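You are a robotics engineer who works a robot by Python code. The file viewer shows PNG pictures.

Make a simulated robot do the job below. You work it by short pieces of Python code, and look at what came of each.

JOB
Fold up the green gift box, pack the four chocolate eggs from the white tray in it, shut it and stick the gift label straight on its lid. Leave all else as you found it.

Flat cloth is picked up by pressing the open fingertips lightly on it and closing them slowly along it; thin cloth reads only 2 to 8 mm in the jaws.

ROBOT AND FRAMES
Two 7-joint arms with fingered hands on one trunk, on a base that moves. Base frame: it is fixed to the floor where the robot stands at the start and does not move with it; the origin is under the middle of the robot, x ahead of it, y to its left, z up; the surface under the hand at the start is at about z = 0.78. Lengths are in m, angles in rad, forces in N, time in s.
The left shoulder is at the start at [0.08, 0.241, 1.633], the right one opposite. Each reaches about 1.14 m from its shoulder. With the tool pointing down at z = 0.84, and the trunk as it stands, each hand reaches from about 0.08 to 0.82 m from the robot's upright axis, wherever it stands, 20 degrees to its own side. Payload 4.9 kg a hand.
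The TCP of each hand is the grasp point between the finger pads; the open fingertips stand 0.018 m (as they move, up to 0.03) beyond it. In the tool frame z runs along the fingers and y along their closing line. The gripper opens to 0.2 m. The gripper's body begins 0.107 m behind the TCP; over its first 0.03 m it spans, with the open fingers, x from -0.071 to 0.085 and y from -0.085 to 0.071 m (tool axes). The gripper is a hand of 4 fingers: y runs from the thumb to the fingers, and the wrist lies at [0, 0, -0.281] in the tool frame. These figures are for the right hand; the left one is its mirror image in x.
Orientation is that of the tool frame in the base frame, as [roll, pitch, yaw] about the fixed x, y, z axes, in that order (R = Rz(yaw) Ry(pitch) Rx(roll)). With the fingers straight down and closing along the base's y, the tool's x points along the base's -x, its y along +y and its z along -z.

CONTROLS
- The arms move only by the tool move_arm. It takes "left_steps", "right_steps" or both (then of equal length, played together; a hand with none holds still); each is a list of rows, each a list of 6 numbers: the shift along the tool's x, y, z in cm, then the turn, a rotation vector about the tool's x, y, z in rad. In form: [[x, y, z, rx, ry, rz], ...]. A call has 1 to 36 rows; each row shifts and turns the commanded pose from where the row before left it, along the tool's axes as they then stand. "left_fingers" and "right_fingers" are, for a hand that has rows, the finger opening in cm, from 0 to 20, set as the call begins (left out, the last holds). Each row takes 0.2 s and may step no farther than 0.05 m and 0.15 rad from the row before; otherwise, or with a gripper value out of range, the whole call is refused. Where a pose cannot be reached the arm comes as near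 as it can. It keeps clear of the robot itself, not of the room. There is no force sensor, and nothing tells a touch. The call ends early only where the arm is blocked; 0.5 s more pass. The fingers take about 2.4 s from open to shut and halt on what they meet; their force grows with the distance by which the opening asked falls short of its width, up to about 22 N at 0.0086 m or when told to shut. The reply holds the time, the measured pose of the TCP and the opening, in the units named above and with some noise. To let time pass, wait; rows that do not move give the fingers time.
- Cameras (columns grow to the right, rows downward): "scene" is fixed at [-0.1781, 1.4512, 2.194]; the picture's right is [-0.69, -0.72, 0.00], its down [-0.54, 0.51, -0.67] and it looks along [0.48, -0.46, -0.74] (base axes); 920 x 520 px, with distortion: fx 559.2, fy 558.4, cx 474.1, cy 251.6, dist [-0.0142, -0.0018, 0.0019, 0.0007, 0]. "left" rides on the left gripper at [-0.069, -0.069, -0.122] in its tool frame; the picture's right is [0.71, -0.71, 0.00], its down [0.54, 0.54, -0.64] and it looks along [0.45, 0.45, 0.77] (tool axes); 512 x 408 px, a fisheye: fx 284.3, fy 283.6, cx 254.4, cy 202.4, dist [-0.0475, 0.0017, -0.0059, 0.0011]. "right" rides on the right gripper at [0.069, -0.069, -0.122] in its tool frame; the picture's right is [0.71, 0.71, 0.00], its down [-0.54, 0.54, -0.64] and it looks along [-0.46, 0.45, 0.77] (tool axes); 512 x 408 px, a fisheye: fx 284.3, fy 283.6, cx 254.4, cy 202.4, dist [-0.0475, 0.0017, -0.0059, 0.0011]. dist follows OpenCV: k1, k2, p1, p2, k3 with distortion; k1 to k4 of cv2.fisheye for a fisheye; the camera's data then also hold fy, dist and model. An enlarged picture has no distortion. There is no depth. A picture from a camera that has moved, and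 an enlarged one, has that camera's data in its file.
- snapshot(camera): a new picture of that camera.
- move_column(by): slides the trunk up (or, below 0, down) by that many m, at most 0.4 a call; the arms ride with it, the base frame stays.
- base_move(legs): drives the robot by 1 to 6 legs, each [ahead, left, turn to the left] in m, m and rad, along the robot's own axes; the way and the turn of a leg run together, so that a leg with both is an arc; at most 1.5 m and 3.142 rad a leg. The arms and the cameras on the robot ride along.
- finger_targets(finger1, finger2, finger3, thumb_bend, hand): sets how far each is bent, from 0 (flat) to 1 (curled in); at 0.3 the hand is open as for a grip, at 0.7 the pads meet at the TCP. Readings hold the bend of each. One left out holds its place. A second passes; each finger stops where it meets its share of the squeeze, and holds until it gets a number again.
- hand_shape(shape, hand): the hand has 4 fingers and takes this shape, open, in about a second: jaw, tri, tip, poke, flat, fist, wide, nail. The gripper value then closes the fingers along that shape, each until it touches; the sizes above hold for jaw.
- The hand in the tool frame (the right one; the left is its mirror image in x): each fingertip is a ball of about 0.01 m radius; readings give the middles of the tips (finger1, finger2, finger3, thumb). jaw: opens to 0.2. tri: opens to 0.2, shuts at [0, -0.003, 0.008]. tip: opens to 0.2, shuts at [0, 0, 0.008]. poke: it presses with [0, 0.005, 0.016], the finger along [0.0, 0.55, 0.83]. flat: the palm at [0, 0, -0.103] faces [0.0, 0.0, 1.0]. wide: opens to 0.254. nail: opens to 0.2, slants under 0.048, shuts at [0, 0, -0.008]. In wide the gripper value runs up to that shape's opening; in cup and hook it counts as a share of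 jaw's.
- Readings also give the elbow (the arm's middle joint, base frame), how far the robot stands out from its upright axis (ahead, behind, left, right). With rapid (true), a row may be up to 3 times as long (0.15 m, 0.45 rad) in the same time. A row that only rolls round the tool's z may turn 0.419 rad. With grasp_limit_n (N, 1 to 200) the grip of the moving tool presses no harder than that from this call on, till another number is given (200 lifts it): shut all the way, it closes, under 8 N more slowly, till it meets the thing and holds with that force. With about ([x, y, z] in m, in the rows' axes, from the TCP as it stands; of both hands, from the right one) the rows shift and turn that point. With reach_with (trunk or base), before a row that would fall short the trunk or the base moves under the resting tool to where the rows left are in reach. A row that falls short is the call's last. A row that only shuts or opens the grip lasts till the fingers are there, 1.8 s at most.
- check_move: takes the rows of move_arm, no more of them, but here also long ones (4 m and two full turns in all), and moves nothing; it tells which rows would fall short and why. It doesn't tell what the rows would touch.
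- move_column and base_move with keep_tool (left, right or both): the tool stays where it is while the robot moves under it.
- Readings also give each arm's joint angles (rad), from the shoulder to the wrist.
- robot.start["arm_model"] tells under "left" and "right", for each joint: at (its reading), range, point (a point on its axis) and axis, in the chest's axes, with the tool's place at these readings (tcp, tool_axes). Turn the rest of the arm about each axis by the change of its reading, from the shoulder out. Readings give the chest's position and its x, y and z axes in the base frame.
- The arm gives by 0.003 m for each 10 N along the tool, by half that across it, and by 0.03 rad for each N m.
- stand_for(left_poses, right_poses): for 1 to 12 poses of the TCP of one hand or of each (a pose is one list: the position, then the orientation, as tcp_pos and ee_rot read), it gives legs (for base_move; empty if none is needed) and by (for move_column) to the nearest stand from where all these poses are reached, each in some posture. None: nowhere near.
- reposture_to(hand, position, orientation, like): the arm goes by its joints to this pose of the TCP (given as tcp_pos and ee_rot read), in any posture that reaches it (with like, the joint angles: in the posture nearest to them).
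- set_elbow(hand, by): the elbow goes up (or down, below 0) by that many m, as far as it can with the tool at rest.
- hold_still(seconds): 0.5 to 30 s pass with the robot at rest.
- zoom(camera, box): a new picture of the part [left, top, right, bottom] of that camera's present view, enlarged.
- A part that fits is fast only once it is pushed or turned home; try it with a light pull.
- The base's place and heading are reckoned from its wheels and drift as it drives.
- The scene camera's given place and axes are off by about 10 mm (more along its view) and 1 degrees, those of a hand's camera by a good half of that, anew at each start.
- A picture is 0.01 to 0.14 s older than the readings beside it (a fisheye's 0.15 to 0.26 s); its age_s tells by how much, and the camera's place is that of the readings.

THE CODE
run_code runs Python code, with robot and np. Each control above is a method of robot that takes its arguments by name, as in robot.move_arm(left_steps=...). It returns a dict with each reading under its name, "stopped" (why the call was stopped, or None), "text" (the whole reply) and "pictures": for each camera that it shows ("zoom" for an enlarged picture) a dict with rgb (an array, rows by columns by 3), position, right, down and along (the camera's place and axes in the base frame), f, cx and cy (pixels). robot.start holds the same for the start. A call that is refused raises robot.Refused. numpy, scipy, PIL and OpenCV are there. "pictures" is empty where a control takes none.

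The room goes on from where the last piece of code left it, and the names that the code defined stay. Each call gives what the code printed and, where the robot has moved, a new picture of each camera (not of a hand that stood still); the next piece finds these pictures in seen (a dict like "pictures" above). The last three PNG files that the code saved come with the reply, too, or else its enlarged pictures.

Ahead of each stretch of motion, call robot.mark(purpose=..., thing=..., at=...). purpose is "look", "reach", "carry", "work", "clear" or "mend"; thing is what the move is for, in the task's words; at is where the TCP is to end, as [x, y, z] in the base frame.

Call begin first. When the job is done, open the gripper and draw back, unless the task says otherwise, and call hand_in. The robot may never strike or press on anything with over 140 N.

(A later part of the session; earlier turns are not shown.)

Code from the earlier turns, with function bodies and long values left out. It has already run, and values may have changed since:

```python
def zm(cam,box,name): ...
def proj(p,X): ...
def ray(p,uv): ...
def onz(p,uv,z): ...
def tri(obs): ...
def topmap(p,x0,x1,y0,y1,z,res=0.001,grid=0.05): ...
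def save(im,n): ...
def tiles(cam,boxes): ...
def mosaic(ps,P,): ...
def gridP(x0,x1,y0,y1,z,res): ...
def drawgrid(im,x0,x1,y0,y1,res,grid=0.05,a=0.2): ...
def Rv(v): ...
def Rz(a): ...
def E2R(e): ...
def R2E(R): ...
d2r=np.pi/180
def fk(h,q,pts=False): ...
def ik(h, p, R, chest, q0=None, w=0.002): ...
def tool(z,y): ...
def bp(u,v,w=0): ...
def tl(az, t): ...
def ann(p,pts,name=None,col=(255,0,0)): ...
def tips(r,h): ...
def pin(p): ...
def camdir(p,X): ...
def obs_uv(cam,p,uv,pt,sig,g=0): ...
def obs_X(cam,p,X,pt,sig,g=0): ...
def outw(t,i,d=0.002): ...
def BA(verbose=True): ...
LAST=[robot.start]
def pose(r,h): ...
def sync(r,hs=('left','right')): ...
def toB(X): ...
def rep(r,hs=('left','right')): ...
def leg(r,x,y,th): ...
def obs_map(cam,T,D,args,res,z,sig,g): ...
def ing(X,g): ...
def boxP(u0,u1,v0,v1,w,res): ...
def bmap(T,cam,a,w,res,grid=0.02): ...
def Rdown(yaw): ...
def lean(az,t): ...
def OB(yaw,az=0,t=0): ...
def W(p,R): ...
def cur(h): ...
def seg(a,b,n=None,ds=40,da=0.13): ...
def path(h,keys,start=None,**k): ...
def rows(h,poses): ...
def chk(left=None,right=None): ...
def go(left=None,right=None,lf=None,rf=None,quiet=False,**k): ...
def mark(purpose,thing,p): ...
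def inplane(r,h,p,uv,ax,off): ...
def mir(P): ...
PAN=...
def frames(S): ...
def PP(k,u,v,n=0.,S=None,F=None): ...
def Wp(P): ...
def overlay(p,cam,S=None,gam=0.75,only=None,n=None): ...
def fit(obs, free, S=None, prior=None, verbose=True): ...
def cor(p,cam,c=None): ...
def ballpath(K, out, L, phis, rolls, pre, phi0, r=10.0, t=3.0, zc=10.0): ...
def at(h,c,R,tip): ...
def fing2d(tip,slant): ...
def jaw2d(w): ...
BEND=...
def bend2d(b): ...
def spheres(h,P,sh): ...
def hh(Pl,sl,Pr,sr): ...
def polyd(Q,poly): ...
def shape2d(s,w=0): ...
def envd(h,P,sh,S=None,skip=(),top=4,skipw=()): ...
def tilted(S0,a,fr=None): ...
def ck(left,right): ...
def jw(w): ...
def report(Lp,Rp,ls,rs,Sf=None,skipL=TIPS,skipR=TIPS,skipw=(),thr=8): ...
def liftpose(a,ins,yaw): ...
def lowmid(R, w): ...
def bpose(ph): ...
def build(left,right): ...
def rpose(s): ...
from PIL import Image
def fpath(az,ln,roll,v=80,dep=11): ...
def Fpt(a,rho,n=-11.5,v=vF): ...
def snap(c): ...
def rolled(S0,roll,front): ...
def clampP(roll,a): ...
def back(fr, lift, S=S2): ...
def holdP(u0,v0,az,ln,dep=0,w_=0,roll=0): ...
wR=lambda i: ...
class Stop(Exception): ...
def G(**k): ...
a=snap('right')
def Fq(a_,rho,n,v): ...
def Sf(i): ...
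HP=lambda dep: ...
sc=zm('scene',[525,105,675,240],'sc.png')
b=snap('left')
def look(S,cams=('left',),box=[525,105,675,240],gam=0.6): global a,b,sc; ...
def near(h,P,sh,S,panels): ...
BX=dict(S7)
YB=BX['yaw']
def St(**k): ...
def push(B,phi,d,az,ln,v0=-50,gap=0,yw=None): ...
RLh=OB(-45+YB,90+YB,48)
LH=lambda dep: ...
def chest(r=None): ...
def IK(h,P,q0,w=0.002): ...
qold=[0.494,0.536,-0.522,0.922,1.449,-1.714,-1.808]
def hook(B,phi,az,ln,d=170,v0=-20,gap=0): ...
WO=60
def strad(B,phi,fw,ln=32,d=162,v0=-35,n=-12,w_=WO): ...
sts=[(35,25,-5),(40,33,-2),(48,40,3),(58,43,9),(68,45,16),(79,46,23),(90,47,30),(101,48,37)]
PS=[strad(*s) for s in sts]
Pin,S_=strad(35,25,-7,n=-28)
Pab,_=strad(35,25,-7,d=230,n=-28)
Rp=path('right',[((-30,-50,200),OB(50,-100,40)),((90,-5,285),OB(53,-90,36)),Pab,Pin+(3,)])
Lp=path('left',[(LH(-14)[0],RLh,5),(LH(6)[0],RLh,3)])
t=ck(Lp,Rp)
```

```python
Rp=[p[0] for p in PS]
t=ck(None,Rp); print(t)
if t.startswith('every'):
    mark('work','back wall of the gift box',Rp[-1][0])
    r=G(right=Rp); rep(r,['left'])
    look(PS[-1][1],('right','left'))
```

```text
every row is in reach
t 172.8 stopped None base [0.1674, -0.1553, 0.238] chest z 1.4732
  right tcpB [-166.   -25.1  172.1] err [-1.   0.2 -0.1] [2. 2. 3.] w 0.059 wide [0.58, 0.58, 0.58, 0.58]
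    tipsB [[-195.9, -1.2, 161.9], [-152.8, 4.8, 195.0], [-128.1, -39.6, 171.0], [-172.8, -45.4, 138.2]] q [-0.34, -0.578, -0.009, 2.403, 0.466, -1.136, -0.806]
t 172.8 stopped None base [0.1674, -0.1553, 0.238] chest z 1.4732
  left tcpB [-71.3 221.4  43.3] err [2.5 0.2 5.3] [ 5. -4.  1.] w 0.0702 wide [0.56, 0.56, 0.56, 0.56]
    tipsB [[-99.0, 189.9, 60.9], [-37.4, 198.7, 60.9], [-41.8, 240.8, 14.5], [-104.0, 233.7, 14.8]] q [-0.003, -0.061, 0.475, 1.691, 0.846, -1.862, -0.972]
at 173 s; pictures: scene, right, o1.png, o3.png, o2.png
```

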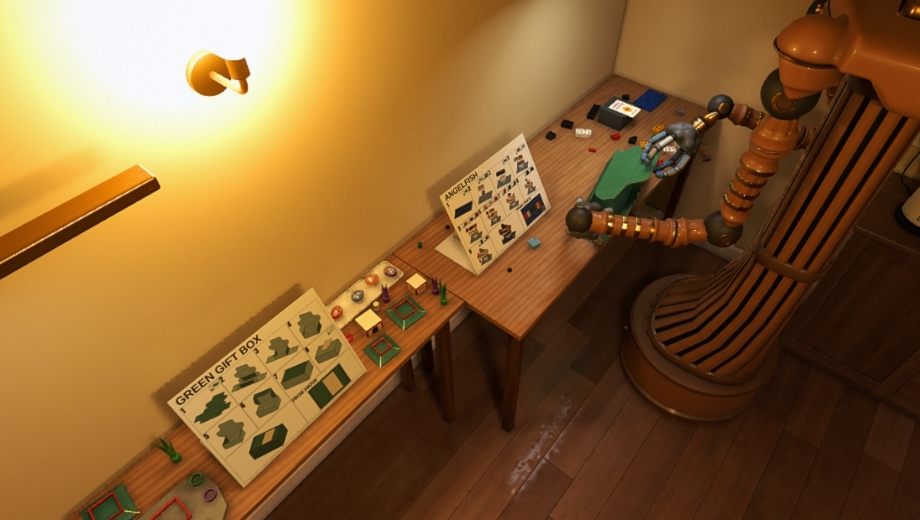

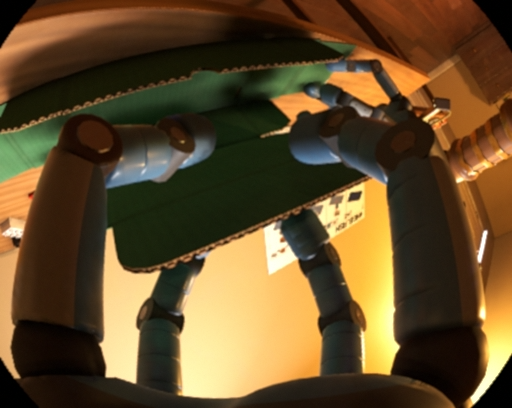

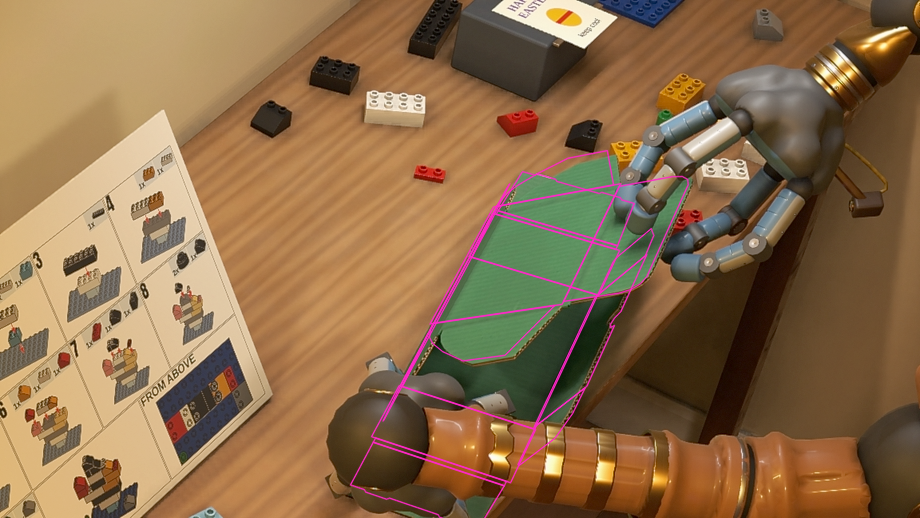

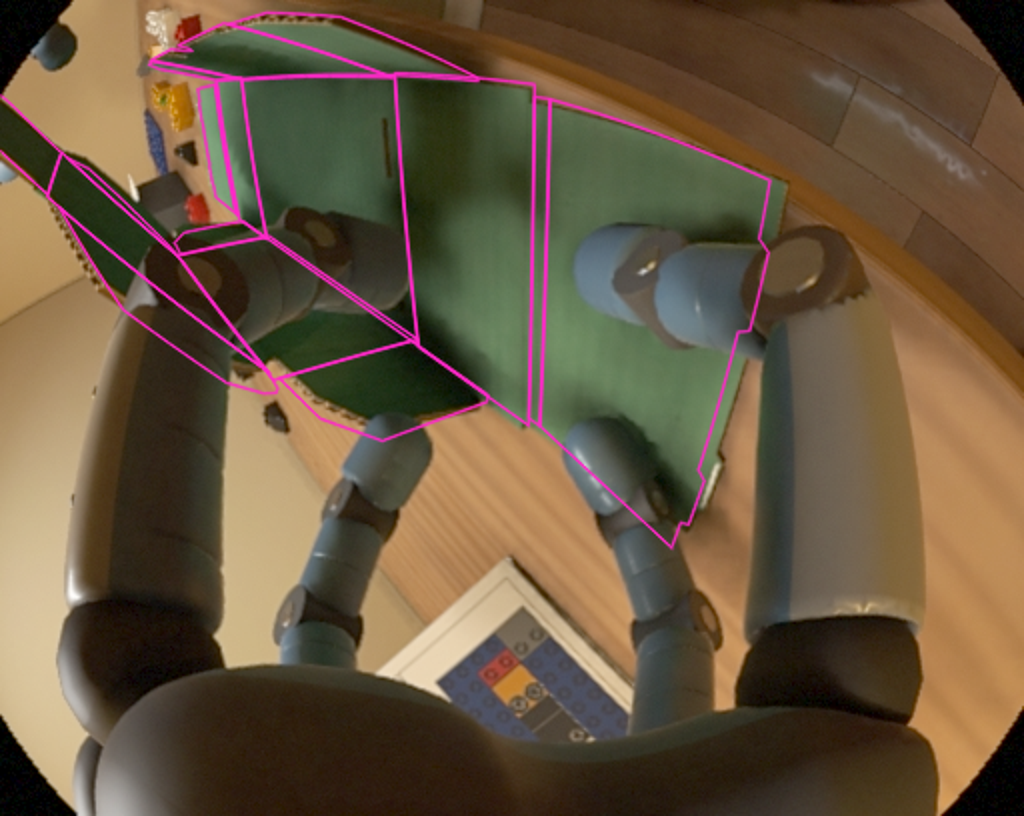

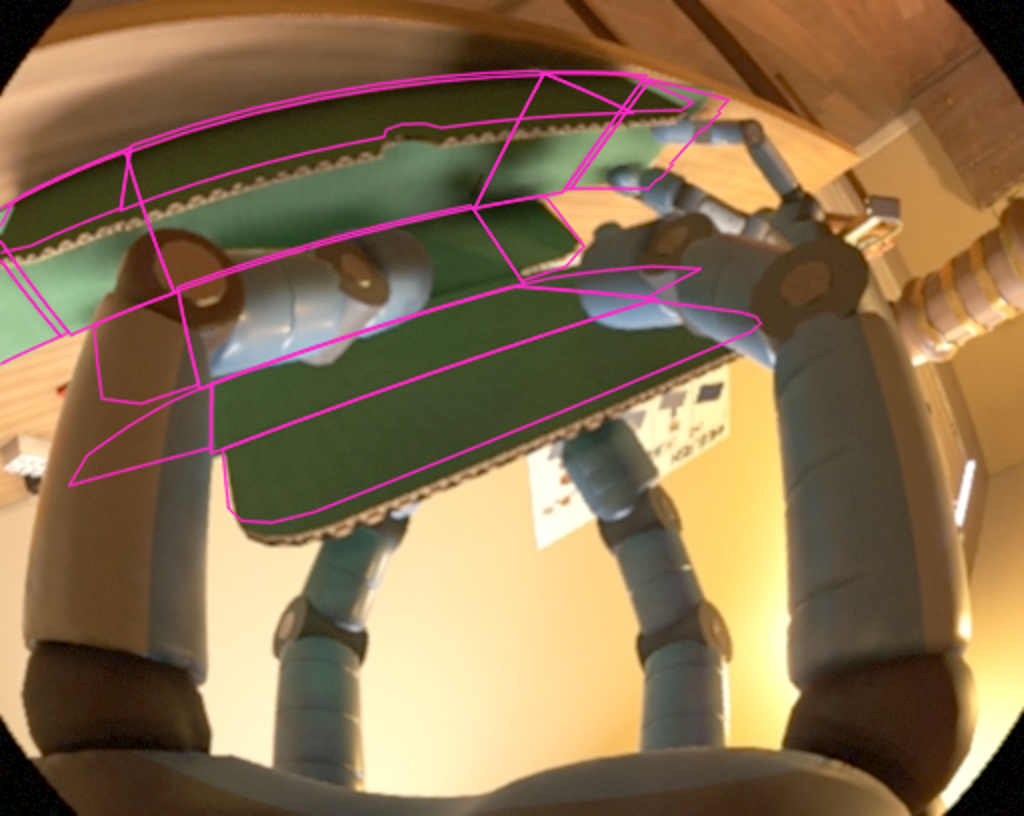

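```python
BX['iL']=0
more=[strad(114,39,44),strad(121,40,50),strad(127,41,54)]
for P,S in more: print(P[0].round(0),[e for e in envd('right',P,jw(WO),S,(),8) if e[2] not in('tuck','lid','dR')][:2], near('left',cur('left'),jw(70),S,['lid','dL','eBL','tuck']))
print(ck(None,[p[0] for p in more]))
```

```text
[-188.  -28.  153.] [(53.2, 'thdT', 'front'), (78.4, 'thm', 'eFR')] (12.0, 'f2dT', 'eBL', array([128., 189.,   3.]))
[-206.  -31.  125.] [(48.3, 'thdT', 'front'), (77.3, 'thd', 'eFR')] (12.2, 'f2dT', 'eBL', array([128., 189.,  -4.]))
[-218.  -33.   99.] [(41.3, 'f3dT', 'front'), (70.5, 'thd', 'table')] (13.8, 'f2dT', 'eBL', array([127., 189., -11.]))
every row is in reach
at 173 s; pictures: scene
```

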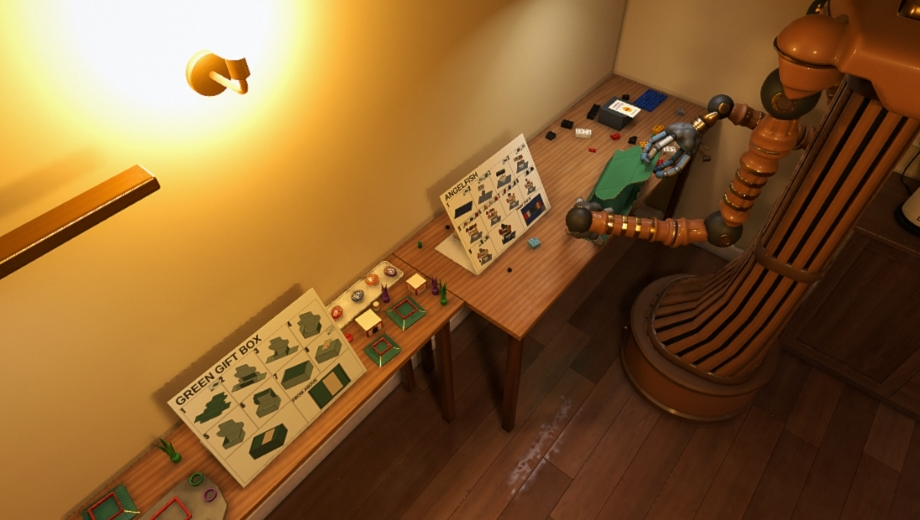

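```python
retn=[strad(120,39,48),strad(112,37,41),strad(103,35,33),strad(94,33,25),strad(86,31,17),strad(79,30,10)]
Rp=[p[0] for p in more]+[more[-1][0]]*7+[p[0] for p in retn]
t=ck(None,Rp); print(t)
if t.startswith('every'):
    mark('work','back wall of the gift box',more[-1][0][0])
    r=G(right=Rp); rep(r,['left'])
    look(retn[-1][1],('right','left'))
```

```text
every row is in reach
t 176.8 stopped None base [0.1674, -0.1553, 0.238] chest z 1.474
  right tcpB [-41.9  -8.8 250.9] err [-0.8 -0.4 -0.8] [ 3. -3. -5.] w 0.0596 wide [0.58, 0.58, 0.58, 0.58]
    tipsB [[-73.3, 15.1, 253.6], [-20.1, 22.1, 263.6], [-8.3, -24.2, 234.0], [-62.9, -30.9, 224.9]] q [-0.288, 0.087, 0.054, 2.182, 0.581, -1.958, -0.417]
t 176.8 stopped None base [0.1674, -0.1553, 0.238] chest z 1.474
  left tcpB [-71.4 221.5  43.3] err [2.4 0.4 5.3] [ 7. -4.  1.] w 0.0701 wide [0.56, 0.56, 0.56, 0.56]
    tipsB [[-99.0, 189.9, 60.8], [-37.5, 198.8, 60.8], [-41.8, 240.9, 14.6], [-104.1, 233.9, 14.9]] q [-0.003, -0.065, 0.473, 1.695, 0.848, -1.861, -0.97]
at 177 s; pictures: scene, right, o1.png, o3.png, o2.png
```

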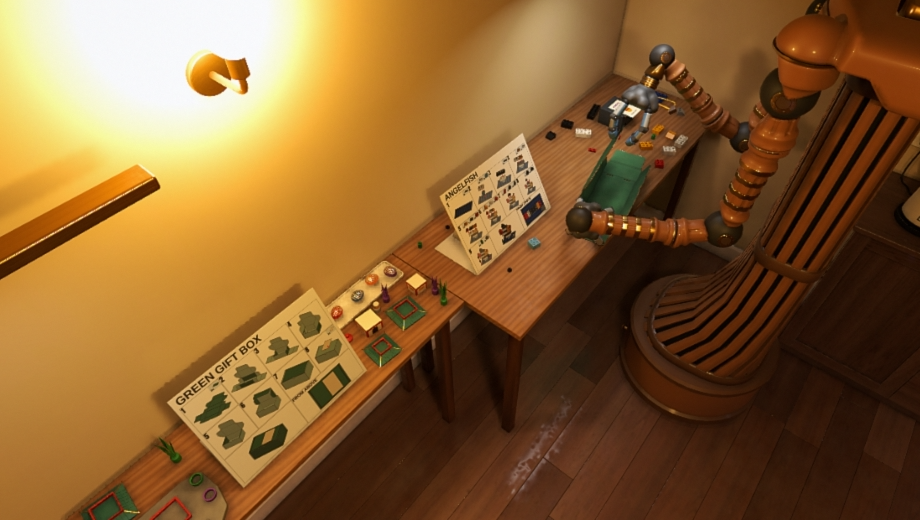

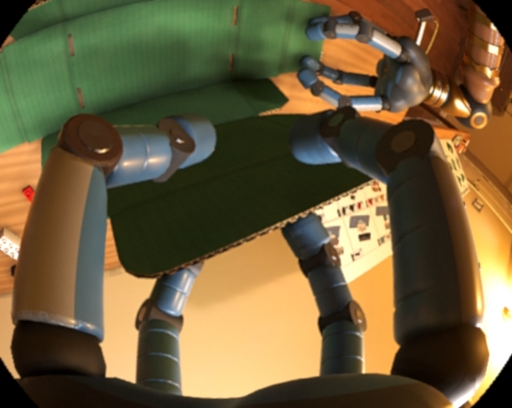

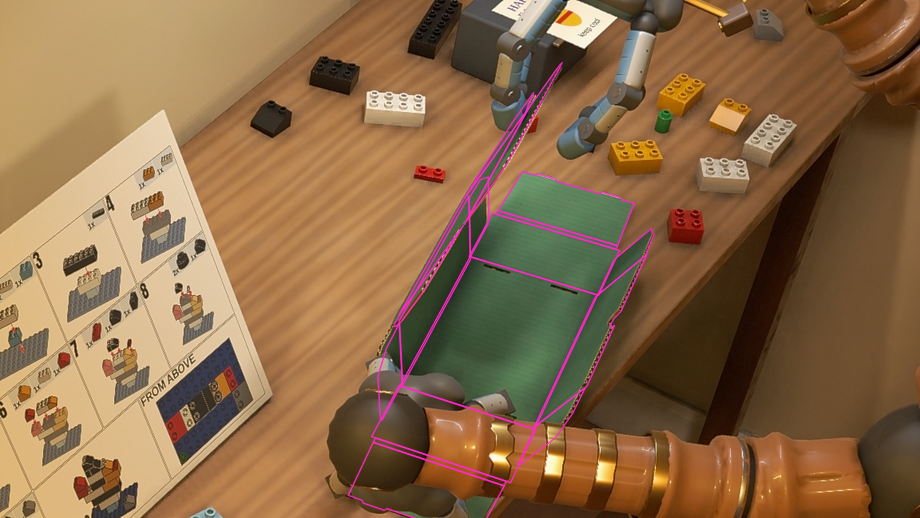

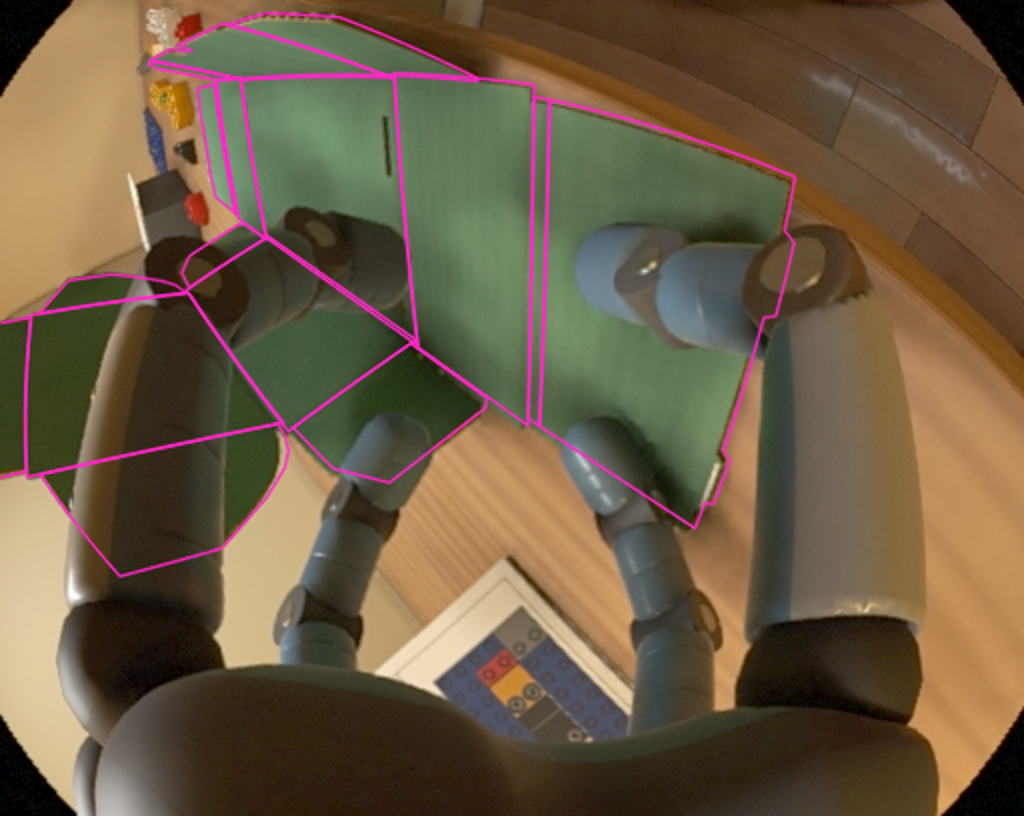

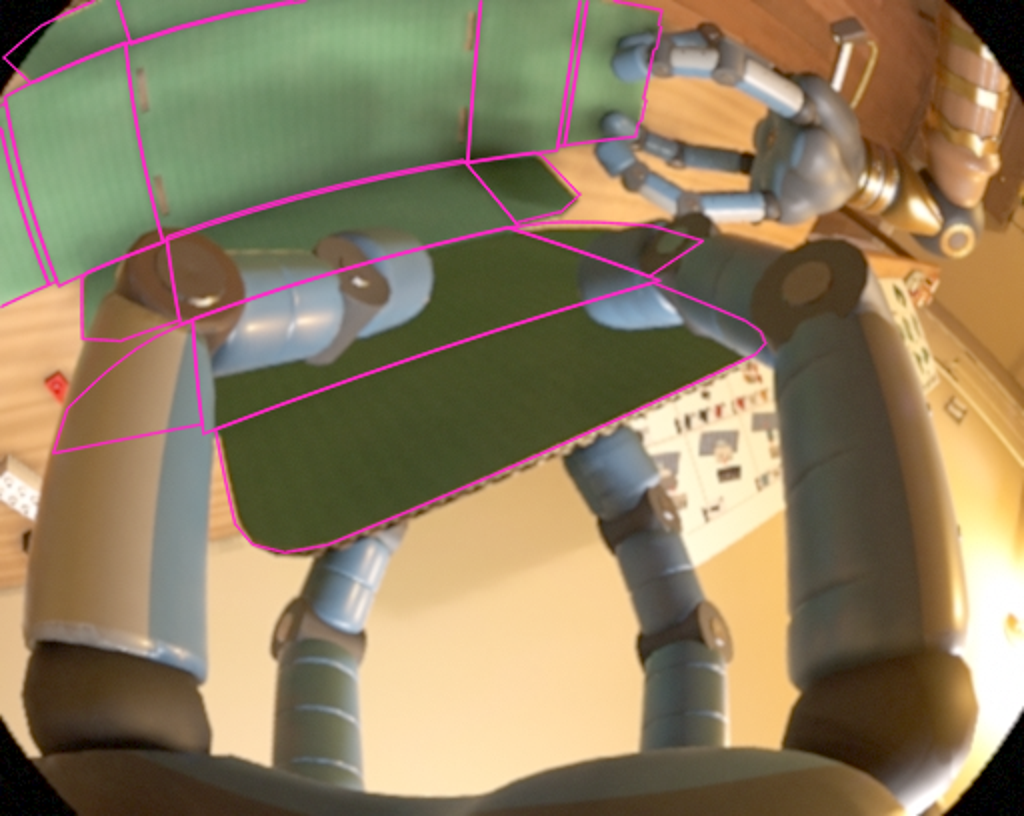

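```python
print(BEND); print(np.round(bend2d(0)),np.round(bend2d(0.49)),np.round(bend2d(0.68)))
BX.update(back=74,lid=29,front=63)
def BF(p,S=None):  # blank-frame point (u,v,height) -> box frame
    S=S or BX; return Rz(S['yaw']*d2r)@np.array(p,float)+[S['u'],S['v'],0]
def earR(L,az=-90): return Rz(BX['yaw']*d2r)@OB(45+(az+90),az,L)
def shE(b,up=0.68): return [bend2d(up),bend2d(up),bend2d(b),bend2d(b)]
def lowtips(P,b):
    t=bend2d(b)[-1]; return np.array([[-t[0],0,t[1]],[0,-t[0],t[1]]])@P[1].T+P[0]
def inB(p,S=None): S=S or BX; return (np.array(p)-[S['u'],S['v'],0])@Rz(S['yaw']*d2r)
for L in (62,70,78):
    R=earR(L); t=bend2d(0)[-1]; mid=np.array([-t[0]/2,-t[0]/2,t[1]])
    P=at('right',BF((-3,-157,17)),R,mid)
    print(L,inB(P[0]).round(0),envd('right',P,shE(0),BX,(),4))
    for b_ in (0.2,0.3,0.4,0.48):
        T=lowtips(P,b_); o=[]
        for p,k,s in ((T[1],'front',-1),(T[0],'back',1)):
            R_,t_=frames(BX)[k]; q=(p-t_)@R_; o.append((round(abs(q[0])-66.5),round(q[2]),round(-q[1]-105)))
        print('   ',b_,inB(T).round(0).tolist(),'rho,n,out',o)
    P2=(P[0]+Rz(BX['yaw']*d2r)@[-2,42,0],R); print('   adv',[e for e in envd('right',P2,shE(0.48),St(eFR=133,eBR=133),(),8)][:6])
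```

```text
{0: ((145, -12.5), -36), 0.27: ((114, 7.7), -8), 0.3: ((110, 8), -4), 0.48: ((60, 17), 34), 0.7: ((10, 8), 48), 0.76: ((0.7, -4), 62), 0.84: ((-15, -20), 82), 0.92: ((-27, -38), 103), 1.0: ((-26, -56), 125)}
[[  58. -112.]
 [ 108.  -71.]
 [ 127.  -37.]
 [ 145.  -12.]] [[  58. -112.]
 [  69.  -48.]
 [  75.   -8.]
 [  58.   17.]] [[  58. -112.]
 [  53.  -47.]
 [  36.  -12.]
 [  15.    9.]]
62 [ -3. -98. 102.] [(-4.5, 'thm', 'eFR'), (-2.4, 'f3m', 'eBR'), (6.5, 'f3dT', 'table'), (13.8, 'f2p', 'dR')]
    0.2 [[83.0, -136.0, 24.0], [-89.0, -136.0, 24.0]] rho,n,out [(31, -10, 31), (27, -10, 31)]
    0.3 [[75.0, -127.0, 29.0], [-81.0, -127.0, 29.0]] rho,n,out [(31, 0, 22), (29, 0, 22)]
    0.4 [[55.0, -114.0, 44.0], [-61.0, -114.0, 44.0]] rho,n,out [(36, 24, 9), (38, 23, 9)]
    0.48 [[39.0, -103.0, 56.0], [-45.0, -103.0, 56.0]] rho,n,out [(39, 44, -2), (45, 41, -2)]
   adv [(-12.0, 'f3d', 'eBR'), (-12.0, 'thd', 'eFR'), (0.4, 'palm', 'dR'), (17.4, 'f2p', 'lid'), (18.3, 'thm', 'front'), (18.5, 'f3m', 'back')]
70 [  -3. -110.  109.] [(-1.5, 'thm', 'eFR'), (0.0, 'f3m', 'eBR'), (6.5, 'f3dT', 'table'), (15.3, 'f2p', 'dR')]
    0.2 [[83.0, -137.0, 27.0], [-89.0, -137.0, 27.0]] rho,n,out [(33, -9, 32), (29, -9, 32)]
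    0.3 [[75.0, -129.0, 33.0], [-81.0, -129.0, 33.0]] rho,n,out [(35, 2, 24), (33, 1, 24)]
    0.4 [[55.0, -118.0, 50.0], [-61.0, -118.0, 50.0]] rho,n,out [(41, 27, 13), (43, 24, 13)]
    0.48 [[39.0, -109.0, 63.0], [-45.0, -109.0, 63.0]] rho,n,out [(46, 47, 4), (52, 43, 4)]
   adv [(-9.3, 'f3dT', 'eBR'), (-9.2, 'thdT', 'eFR'), (12.2, 'palm', 'dR'), (19.4, 'f3m', 'back'), (19.8, 'thm', 'front'), (20.6, 'f2p', 'lid')]
78 [  -3. -123.  115.] [(1.3, 'thm', 'eFR'), (2.5, 'f3m', 'eBR'), (6.5, 'f3dT', 'table'), (18.5, 'f2p', 'dR')]
    0.2 [[83.0, -139.0, 30.0], [-89.0, -139.0, 30.0]] rho,n,out [(36, -7, 34), (32, -8, 34)]
    0.3 [[75.0, -132.0, 37.0], [-81.0, -132.0, 37.0]] rho,n,out [(38, 3, 27), (36, 2, 27)]
    0.4 [[55.0, -123.0, 55.0], [-61.0, -123.0, 55.0]] rho,n,out [(45, 29, 18), (48, 26, 18)]
    0.48 [[39.0, -116.0, 70.0], [-45.0, -116.0, 70.0]] rho,n,out [(51, 50, 11), (58, 45, 11)]
   adv [(-3.1, 'f3dT', 'eBR'), (-2.2, 'thdT', 'eFR'), (15.8, 'f2p', 'dR'), (20.1, 'f3m', 'back'), (20.9, 'thm', 'front'), (27.1, 'f2p', 'lid')]
at 177 s; pictures: none, as the robot has not moved
```

```python
Pa,_=strad(76,29,6,n=-16); Pb,_=strad(74,29,3,d=190,n=-22); Pc,_=strad(74,29,2,d=228,v0=-75,n=-20,ln=40)
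Rp=[Pa,Pb]+path('right',[Pc,((-25,-125,300),earR(50))],start=Pb)
RE=earR(70); t0_=bend2d(0)[-1]; MID0=np.array([-t0_[0]/2,-t0_[0]/2,t0_[1]])
PE=at('right',BF((-3,-169,18)),RE,MID0)
Rp2=path('right',[(BF((0,-175,215)),earR(62),6),(BF((-3,-150,135)),RE,5),(PE[0],RE,4)],start=Rp[-1])
report(None,Rp,jw(70),jw(WO),skipR=(),thr=3)
report(None,Rp2,jw(70),lambda i:shE(max(0,0.58-0.165*(1+0.2*i))),skipR=(),thr=8)
report(None,Rp2,jw(70),shE(0),skipR=(),thr=8)
t=ck(None,Rp+Rp2); print(t)
```

```text
0 [('R', -4.1, 'f3dT', 'tuck')]
rows 7
14 [('R', 6.9, 'thd', 'eFR'), ('R', 7.5, 'f3dT', 'table')]
rows 15
14 [('R', 6.9, 'thd', 'eFR'), ('R', 7.5, 'f3dT', 'table')]
rows 15
every row is in reach
at 177 s; pictures: scene
```

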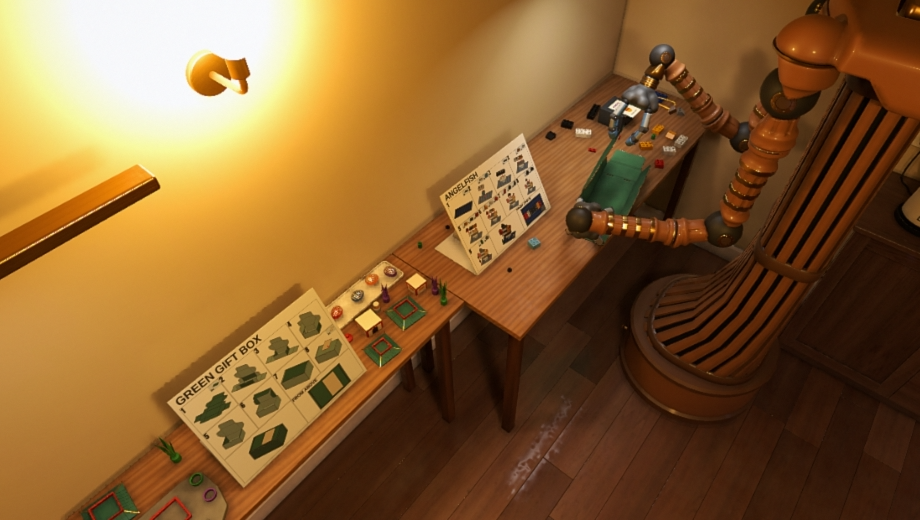

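```python
mark('clear','lid of the gift box',Rp[-1][0])
r=G(right=Rp,quiet=True)
mark('reach','right ears of the gift box',PE[0])
r=robot.finger_targets(finger1=0.68,finger2=0.68,finger3=0.0,thumb_bend=0.0,hand='right'); rep(r,['right'])
r=G(right=Rp2[:11])
look(BX,('right','left'))
```

```text
t 180.8 stopped None base [0.1674, -0.1553, 0.238] chest z 1.4739
  right tcpB [ -25.7 -126.7  300.1] err [-0.7 -1.7  0.1] [-1.  1. -3.] w 0.0901 fingers [0.64, 0.64, 0.42, 0.37]
    tipsB [[-44.9, -110.4, 306.3], [-13.0, -106.8, 305.9], [33.4, -145.5, 249.5], [-92.4, -177.8, 239.4]] q [0.827, 0.26, -0.761, 2.023, 1.227, -2.014, -0.312]
t 183.4 stopped None base [0.1674, -0.1553, 0.238] chest z 1.4742
  right tcpB [ -35.  -144.6  135. ] err [-0.9 -1.1  0. ] [ 4. -2. -5.] w 0.1383 fingers [0.68, 0.68, 0.0, 0.13]
    tipsB [[-47.1, -134.7, 142.4], [-26.6, -131.7, 142.2], [68.5, -175.0, 45.4], [-133.5, -210.5, 40.8]] q [0.96, 0.112, -0.738, 1.531, 1.295, -1.909, -0.869]
at 183 s; pictures: scene, right, o1.png, o3.png, o2.png
```

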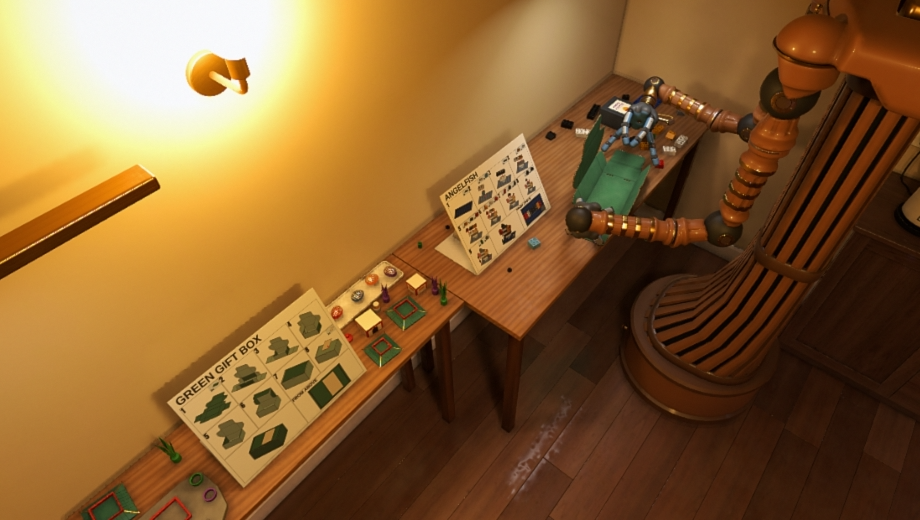

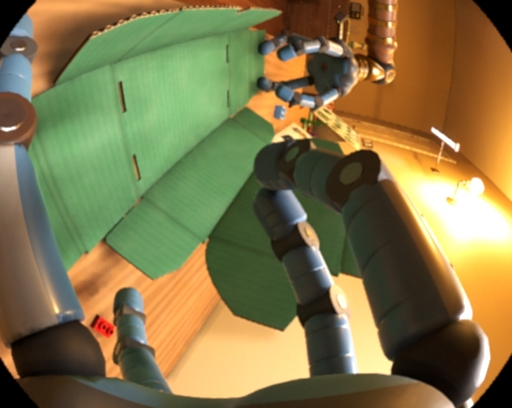

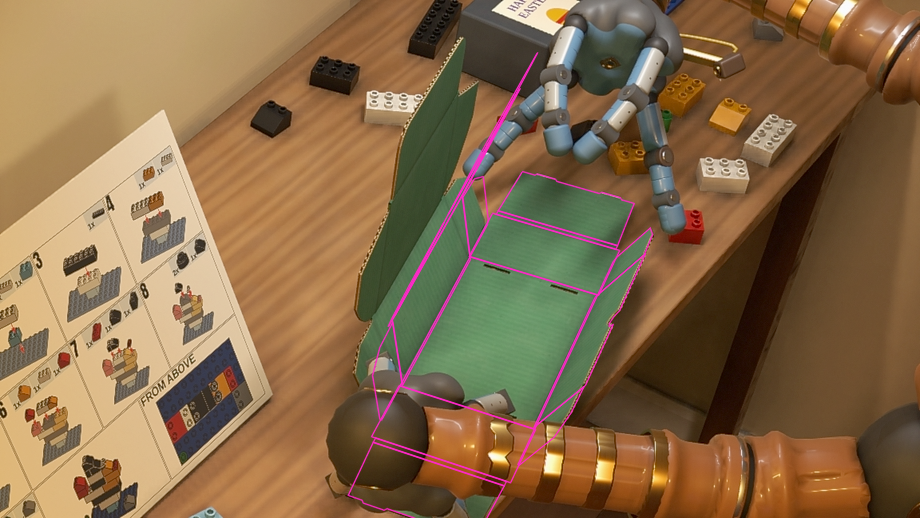

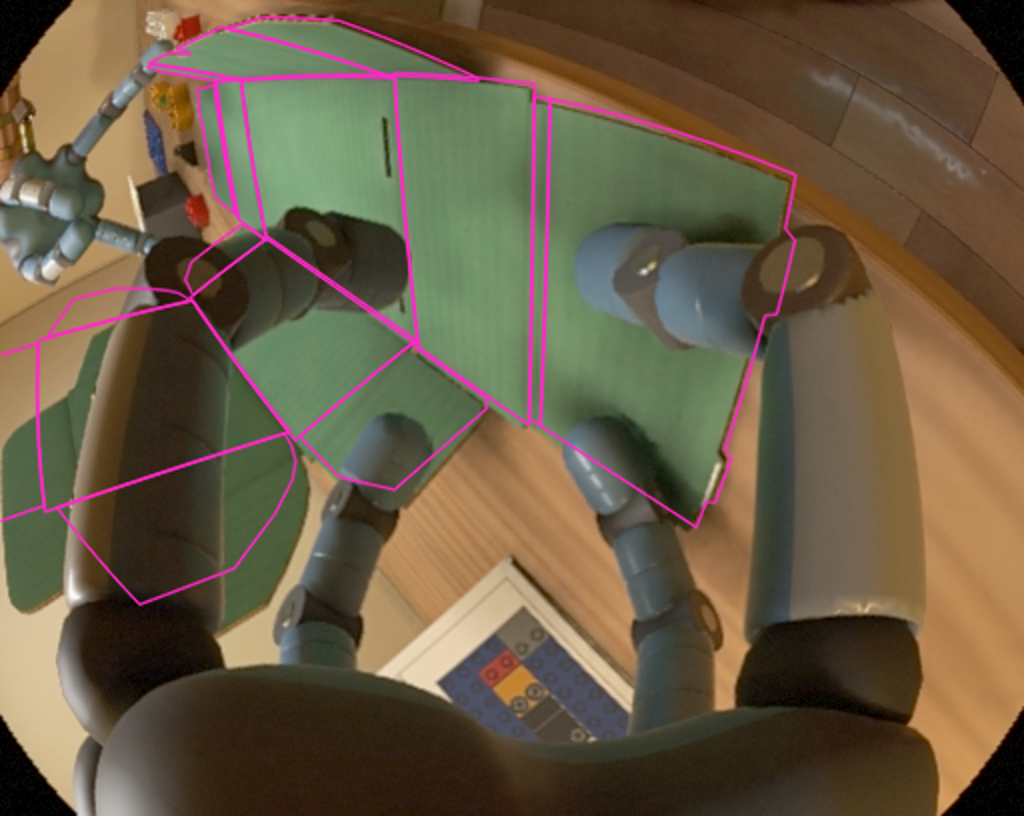

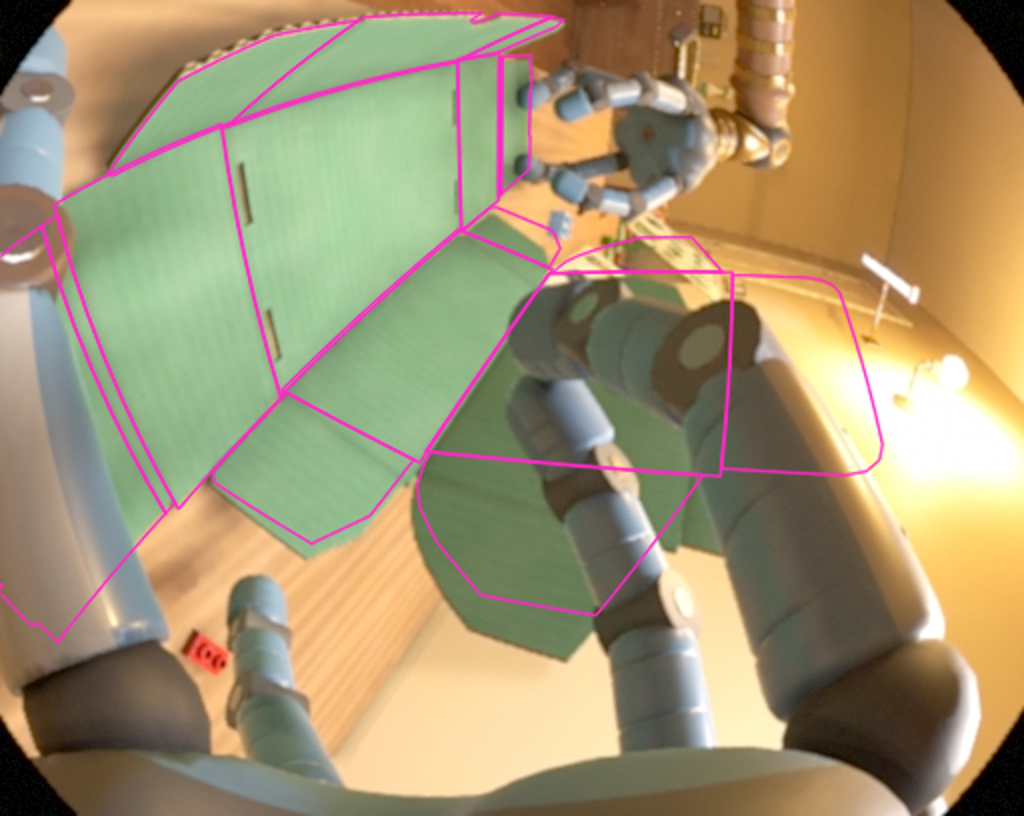

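```python
obs=[('right',a,(308/2,558/2),'eBR',(126,-167,0)),('right',a,(567/2,659/2),'dR',(243,-166.5,0)),('right',a,(470/2,630/2),'dR',(202,-166.5,0)),('right',a,(245/2,193/2),'base',(-35,-102,1.5)),('right',a,(274/2,335/2),'base',(35,-102,1.5)),
('right',a,(178/2,74/2),'eFR',(-126,-167,0)),('right',a,(564/2,20/2),'eFL',(-126,167,0)),('scene',sc,(476,82),'dR',(243,-166.5,0)),('scene',sc,(652,230),'eFR',(-126,-167,0)),
('left',b,(535/2,84/2),'oL',(-67.5,186.5,1.5)),('left',b,(527/2,427/2),'oL',(67.5,186.5,1.5)),('left',b,(222/2,632/2),'dL',(243,166.5,0))]
S8=fit(obs,['u','v','yaw','front','back','lid'],BX)
Image.fromarray(overlay(a,'right',S8)).resize((1024,816)).save('o2.png')
print(LAST[0]['right_fingertips'])
```

```text
{'u': -52.0, 'v': 6.4, 'yaw': 7.9, 'front': 62.5, 'back': 53.9, 'lid': 39.0} res [ 1.4  3.5  4.   1.1  1.   0.4  7.7  3.1  1.   1.   1.6 10.5]
[[0.0152, 0.0001, 0.0082], [0.0004, 0.0147, 0.0086], [-0.1399, -0.0005, -0.0106], [0.0001, -0.1503, -0.0175]]
at 183 s; pictures: o2.png
```

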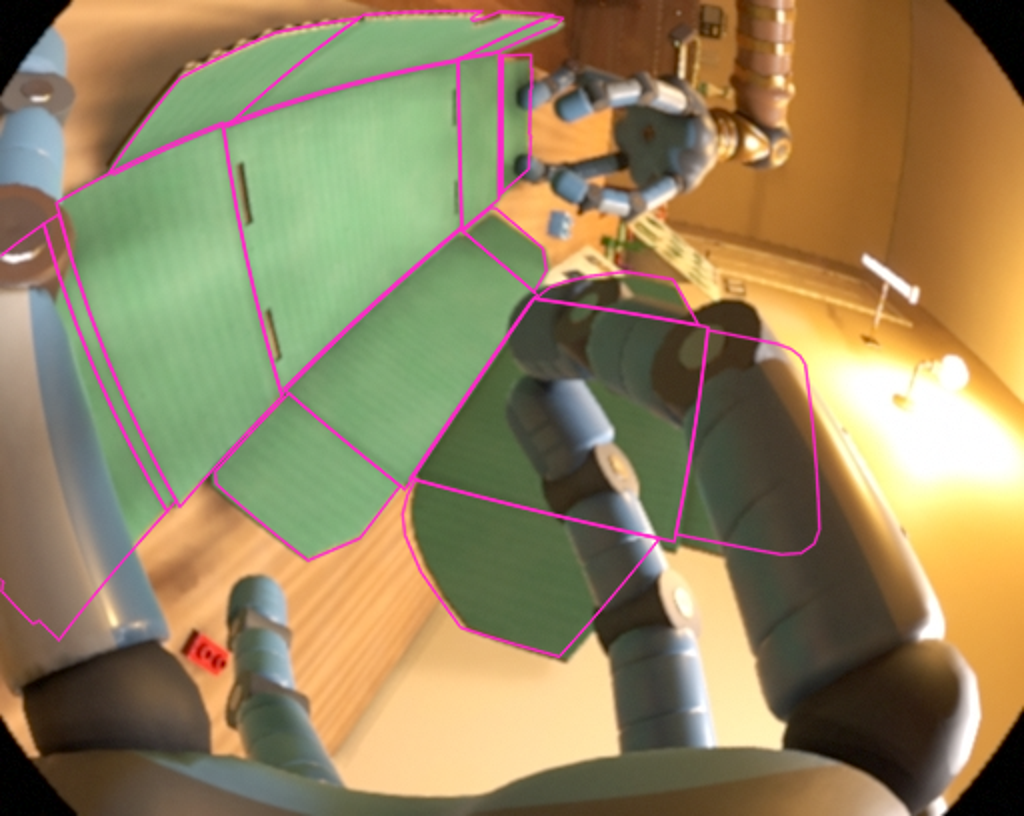

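```python
S=St(back=57,lid=30)
look(S,('right','left'))
print(a.get('age_s'),b.get('age_s'),sc.get('age_s'))
```

```text
0.176 0.192 0.025
at 183 s; pictures: o1.png, o3.png, o2.png
```

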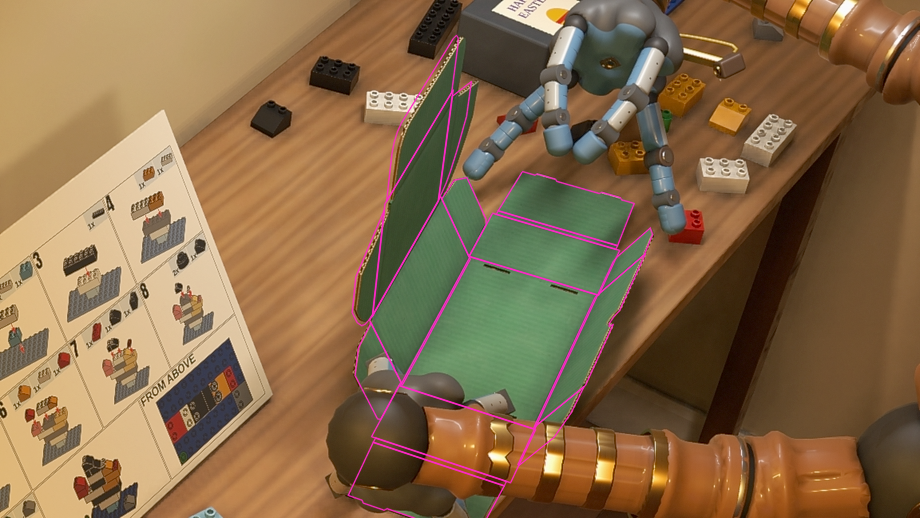

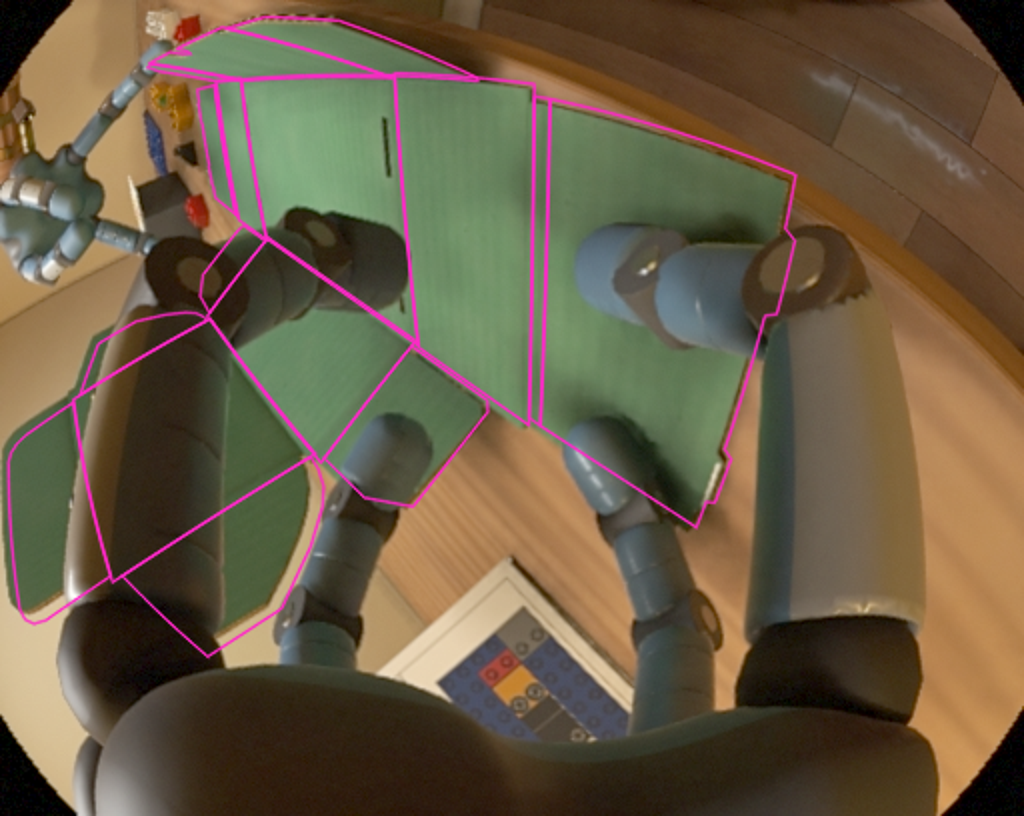

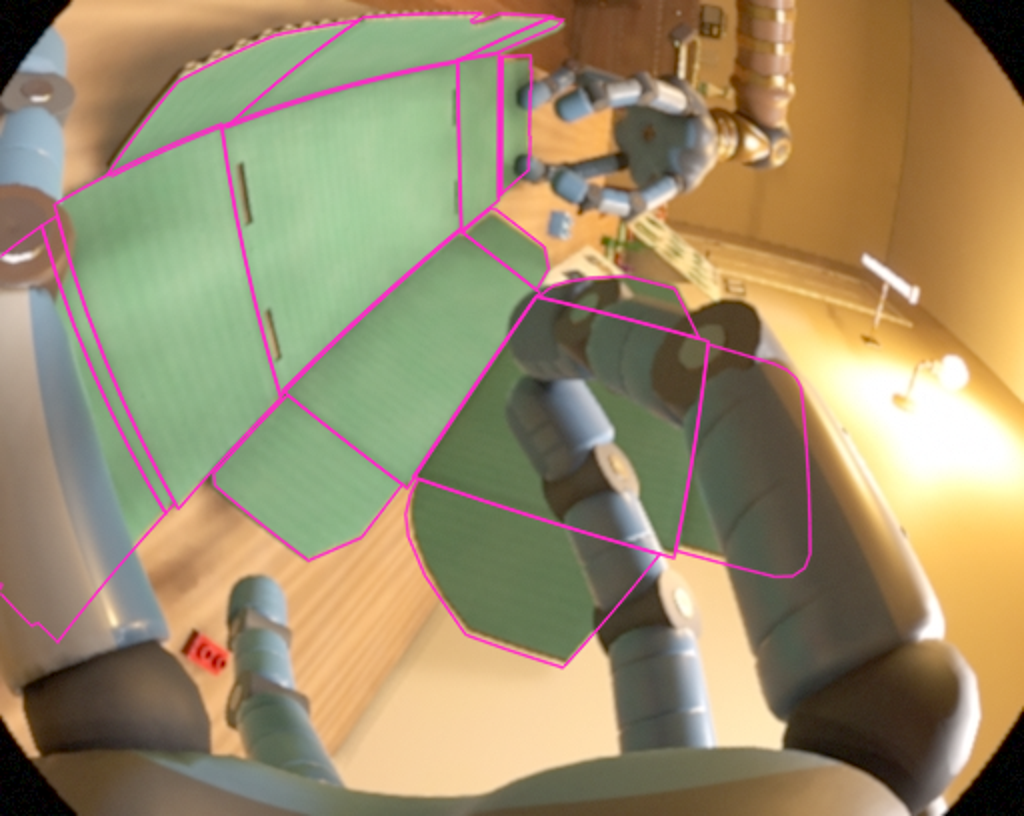

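```python
BX.update(u=-52,v=6.2,yaw=7.85,front=62.5,back=58,lid=31); YB=BX['yaw']
def dense(h,P,sh,names):
    a_,ra,na=spheres(h,P,sh); out=[];rr=[]
    for nm in names:
        idx=[i for i,n_ in enumerate(na) if n_.startswith(nm)]
        for i,j in zip(idx[:-1],idx[1:]):
            for s in np.linspace(0,1,4)[1:]: out.append(a_[i]+(a_[j]-a_[i])*s); rr.append(ra[i]+(ra[j]-ra[i])*s)
    return np.array(out),np.array(rr)
from matplotlib.path import Path as _P
```

```text
Traceback (most recent call last):
  File "code131", line 10, in <module>
    from matplotlib.path import Path as _P
ModuleNotFoundError: No module named 'matplotlib'
at 183 s; pictures: none, as the robot has not moved
```

```python
def closest2d(Q,poly):
    poly=np.array(poly,float); best=np.full(len(Q),1e9); C=Q.copy()
    for p,q in zip(poly,np.roll(poly,-1,0)):
        e=q-p; s=np.clip((Q-p)@e/(e@e),0,1); c=p+s[:,None]*e; d=np.linalg.norm(Q-c,axis=1); m=d<best; best[m]=d[m]; C[m]=c[m]
    ins=polyd(Q,poly)<=0; C[ins]=Q[ins]; return C
def contact(A,ra,k,S):
    R,t=frames(S)[k]; Q=(A-t)@R; C=np.c_[closest2d(Q[:,:2],PAN[k][3]),np.zeros(len(Q))]; D=C-Q; d=np.linalg.norm(D,axis=1); i=(d-ra).argmin()
    return d[i]-ra[i]-1.5,D[i]/d[i],C[i]
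def simear(h,seqP,k,finger,S0):
    e=S0[k]; out=[]
    for P,sh in seqP:
        A,ra=dense(h,P,sh,[finger]); S=dict(S0); S[k]=e; c,n,C=contact(A,ra,k,S); n0=n
        while c<-0.3 and e<150:
            e+=1; S[k]=e; c,n,C=contact(A,ra,k,S)
        out.append((int(e),round(c),int(np.degrees(np.arccos(np.clip(n[2],-1,1)))),int(abs(C[0])-66.5),int(abs(C[1])-105)))
    return out
def shE2(b,up=0.68):
    th=bend2d(b); 
    return [bend2d(up),bend2d(up),bend2d(b),th]
for L,v0,w0 in ((70,-166,15),(80,-163,15),(88,-160,15),(88,-156,14)):
    R=earR(L); P=at('right',BF((1,v0,w0)),R,MID0)
    seqP=[(P,shE2(b_)) for b_ in (0,0.05,0.1,0.15,0.2,0.3,0.4,0.46)]+[((P[0]+Rz(YB*d2r)@[0,d_,-d_*0.45],R),shE2(0.46)) for d_ in (20,40,55)]
    print(L,v0,w0,envd('right',P,shE2(0),BX,(),5))
    print('  F',simear('right',seqP,'eFR','th',BX)); print('  B',simear('right',seqP,'eBR','f3',BX))
```

```text
70 -166 15 [(2.3, 'f3d', 'eBR'), (3.0, 'thd', 'eFR'), (4.5, 'f3dT', 'table'), (23.2, 'thd', 'oR'), (26.7, 'thm', 'BRICK')]
  F [(0, 3, 45, 36, 62), (3, 0, 45, 37, 62), (8, 0, 24, 37, 62), (13, 0, 18, 39, 62), (17, 1, 2, 39, 62), (29, 0, 0, 31, 31), (73, 0, 0, 36, 34), (86, 0, 0, 40, 45), (114, 0, 0, 32, 39), (140, 0, 0, 24, 42), (150, -3, 0, 18, 51)]
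  B [(0, 2, 48, 37, 62), (4, 0, 45, 39, 62), (10, 1, 21, 39, 62), (14, 0, 18, 40, 62), (18, 0, 2, 39, 62), (30, 0, 0, 31, 31), (73, 0, 0, 35, 35), (86, 0, 0, 37, 47), (114, 0, 0, 30, 39), (140, 0, 0, 22, 42), (150, -3, 0, 16, 51)]
80 -163 15 [(2.4, 'f3d', 'eBR'), (3.1, 'thd', 'eFR'), (4.5, 'f3dT', 'table'), (22.2, 'thm', 'BRICK'), (22.5, 'thd', 'oR')]
  F [(0, 3, 40, 34, 62), (3, 0, 28, 34, 62), (8, 0, 23, 36, 62), (12, 0, 8, 37, 62), (16, 0, 6, 38, 62), (32, 0, 0, 35, 31), (69, 0, 0, 42, 39), (81, 0, 0, 46, 50), (106, 0, 0, 38, 42), (132, 0, 0, 30, 42), (147, 0, 0, 24, 49)]
  B [(0, 2, 42, 35, 62), (4, 0, 28, 36, 62), (9, 0, 23, 37, 62), (13, 0, 8, 38, 62), (17, 0, 7, 39, 62), (33, 0, 0, 35, 32), (70, 0, 0, 40, 40), (81, 0, 0, 44, 52), (105, 0, 0, 36, 43), (132, 0, 0, 28, 43), (147, 0, 0, 23, 49)]
88 -160 15 [(2.1, 'f3d', 'eBR'), (2.8, 'thd', 'eFR'), (4.5, 'f3dT', 'table'), (16.9, 'thp', 'BRICK'), (21.1, 'thd', 'oR')]
  F [(0, 3, 33, 32, 62), (3, 1, 22, 33, 62), (7, 0, 22, 35, 62), (12, 1, 6, 36, 62), (16, 1, 0, 35, 47), (34, 0, 0, 38, 32), (67, 0, 0, 46, 42), (77, 1, 0, 51, 54), (99, 0, 0, 43, 45), (126, 0, 0, 35, 43), (142, 0, 0, 29, 48)]
  B [(0, 2, 35, 34, 62), (4, 1, 21, 35, 62), (8, 0, 21, 36, 62), (13, 1, 6, 37, 62), (17, 0, 0, 36, 47), (36, 0, 0, 38, 32), (68, 0, 0, 44, 44), (77, 0, 0, 48, 56), (99, 0, 0, 40, 46), (125, 0, 0, 32, 44), (142, 0, 0, 27, 48)]
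88 -156 14 [(0.5, 'f3d', 'eBR'), (1.3, 'thd', 'eFR'), (3.5, 'f3dT', 'table'), (18.2, 'thp', 'BRICK'), (20.5, 'thm', 'oR')]
  F [(0, 1, 32, 31, 62), (4, 0, 31, 33, 62), (9, 1, 15, 34, 62), (13, 1, 2, 35, 62), (16, 0, 0, 34, 43), (38, 0, 0, 37, 28), (72, 0, 0, 45, 39), (81, 0, 0, 50, 52), (105, 0, 0, 42, 44), (130, 0, 0, 34, 44), (146, 0, 0, 27, 40)]
  B [(0, 0, 34, 33, 62), (5, 0, 30, 35, 62), (10, 1, 14, 35, 62), (14, 1, 2, 36, 62), (18, 0, 0, 35, 42), (39, 0, 0, 37, 28), (73, 0, 0, 43, 41), (81, 0, 0, 47, 54), (104, 0, 0, 39, 45), (130, 0, 0, 31, 45), (145, 0, 0, 25, 40)]
at 183 s; pictures: none, as the robot has not moved
```

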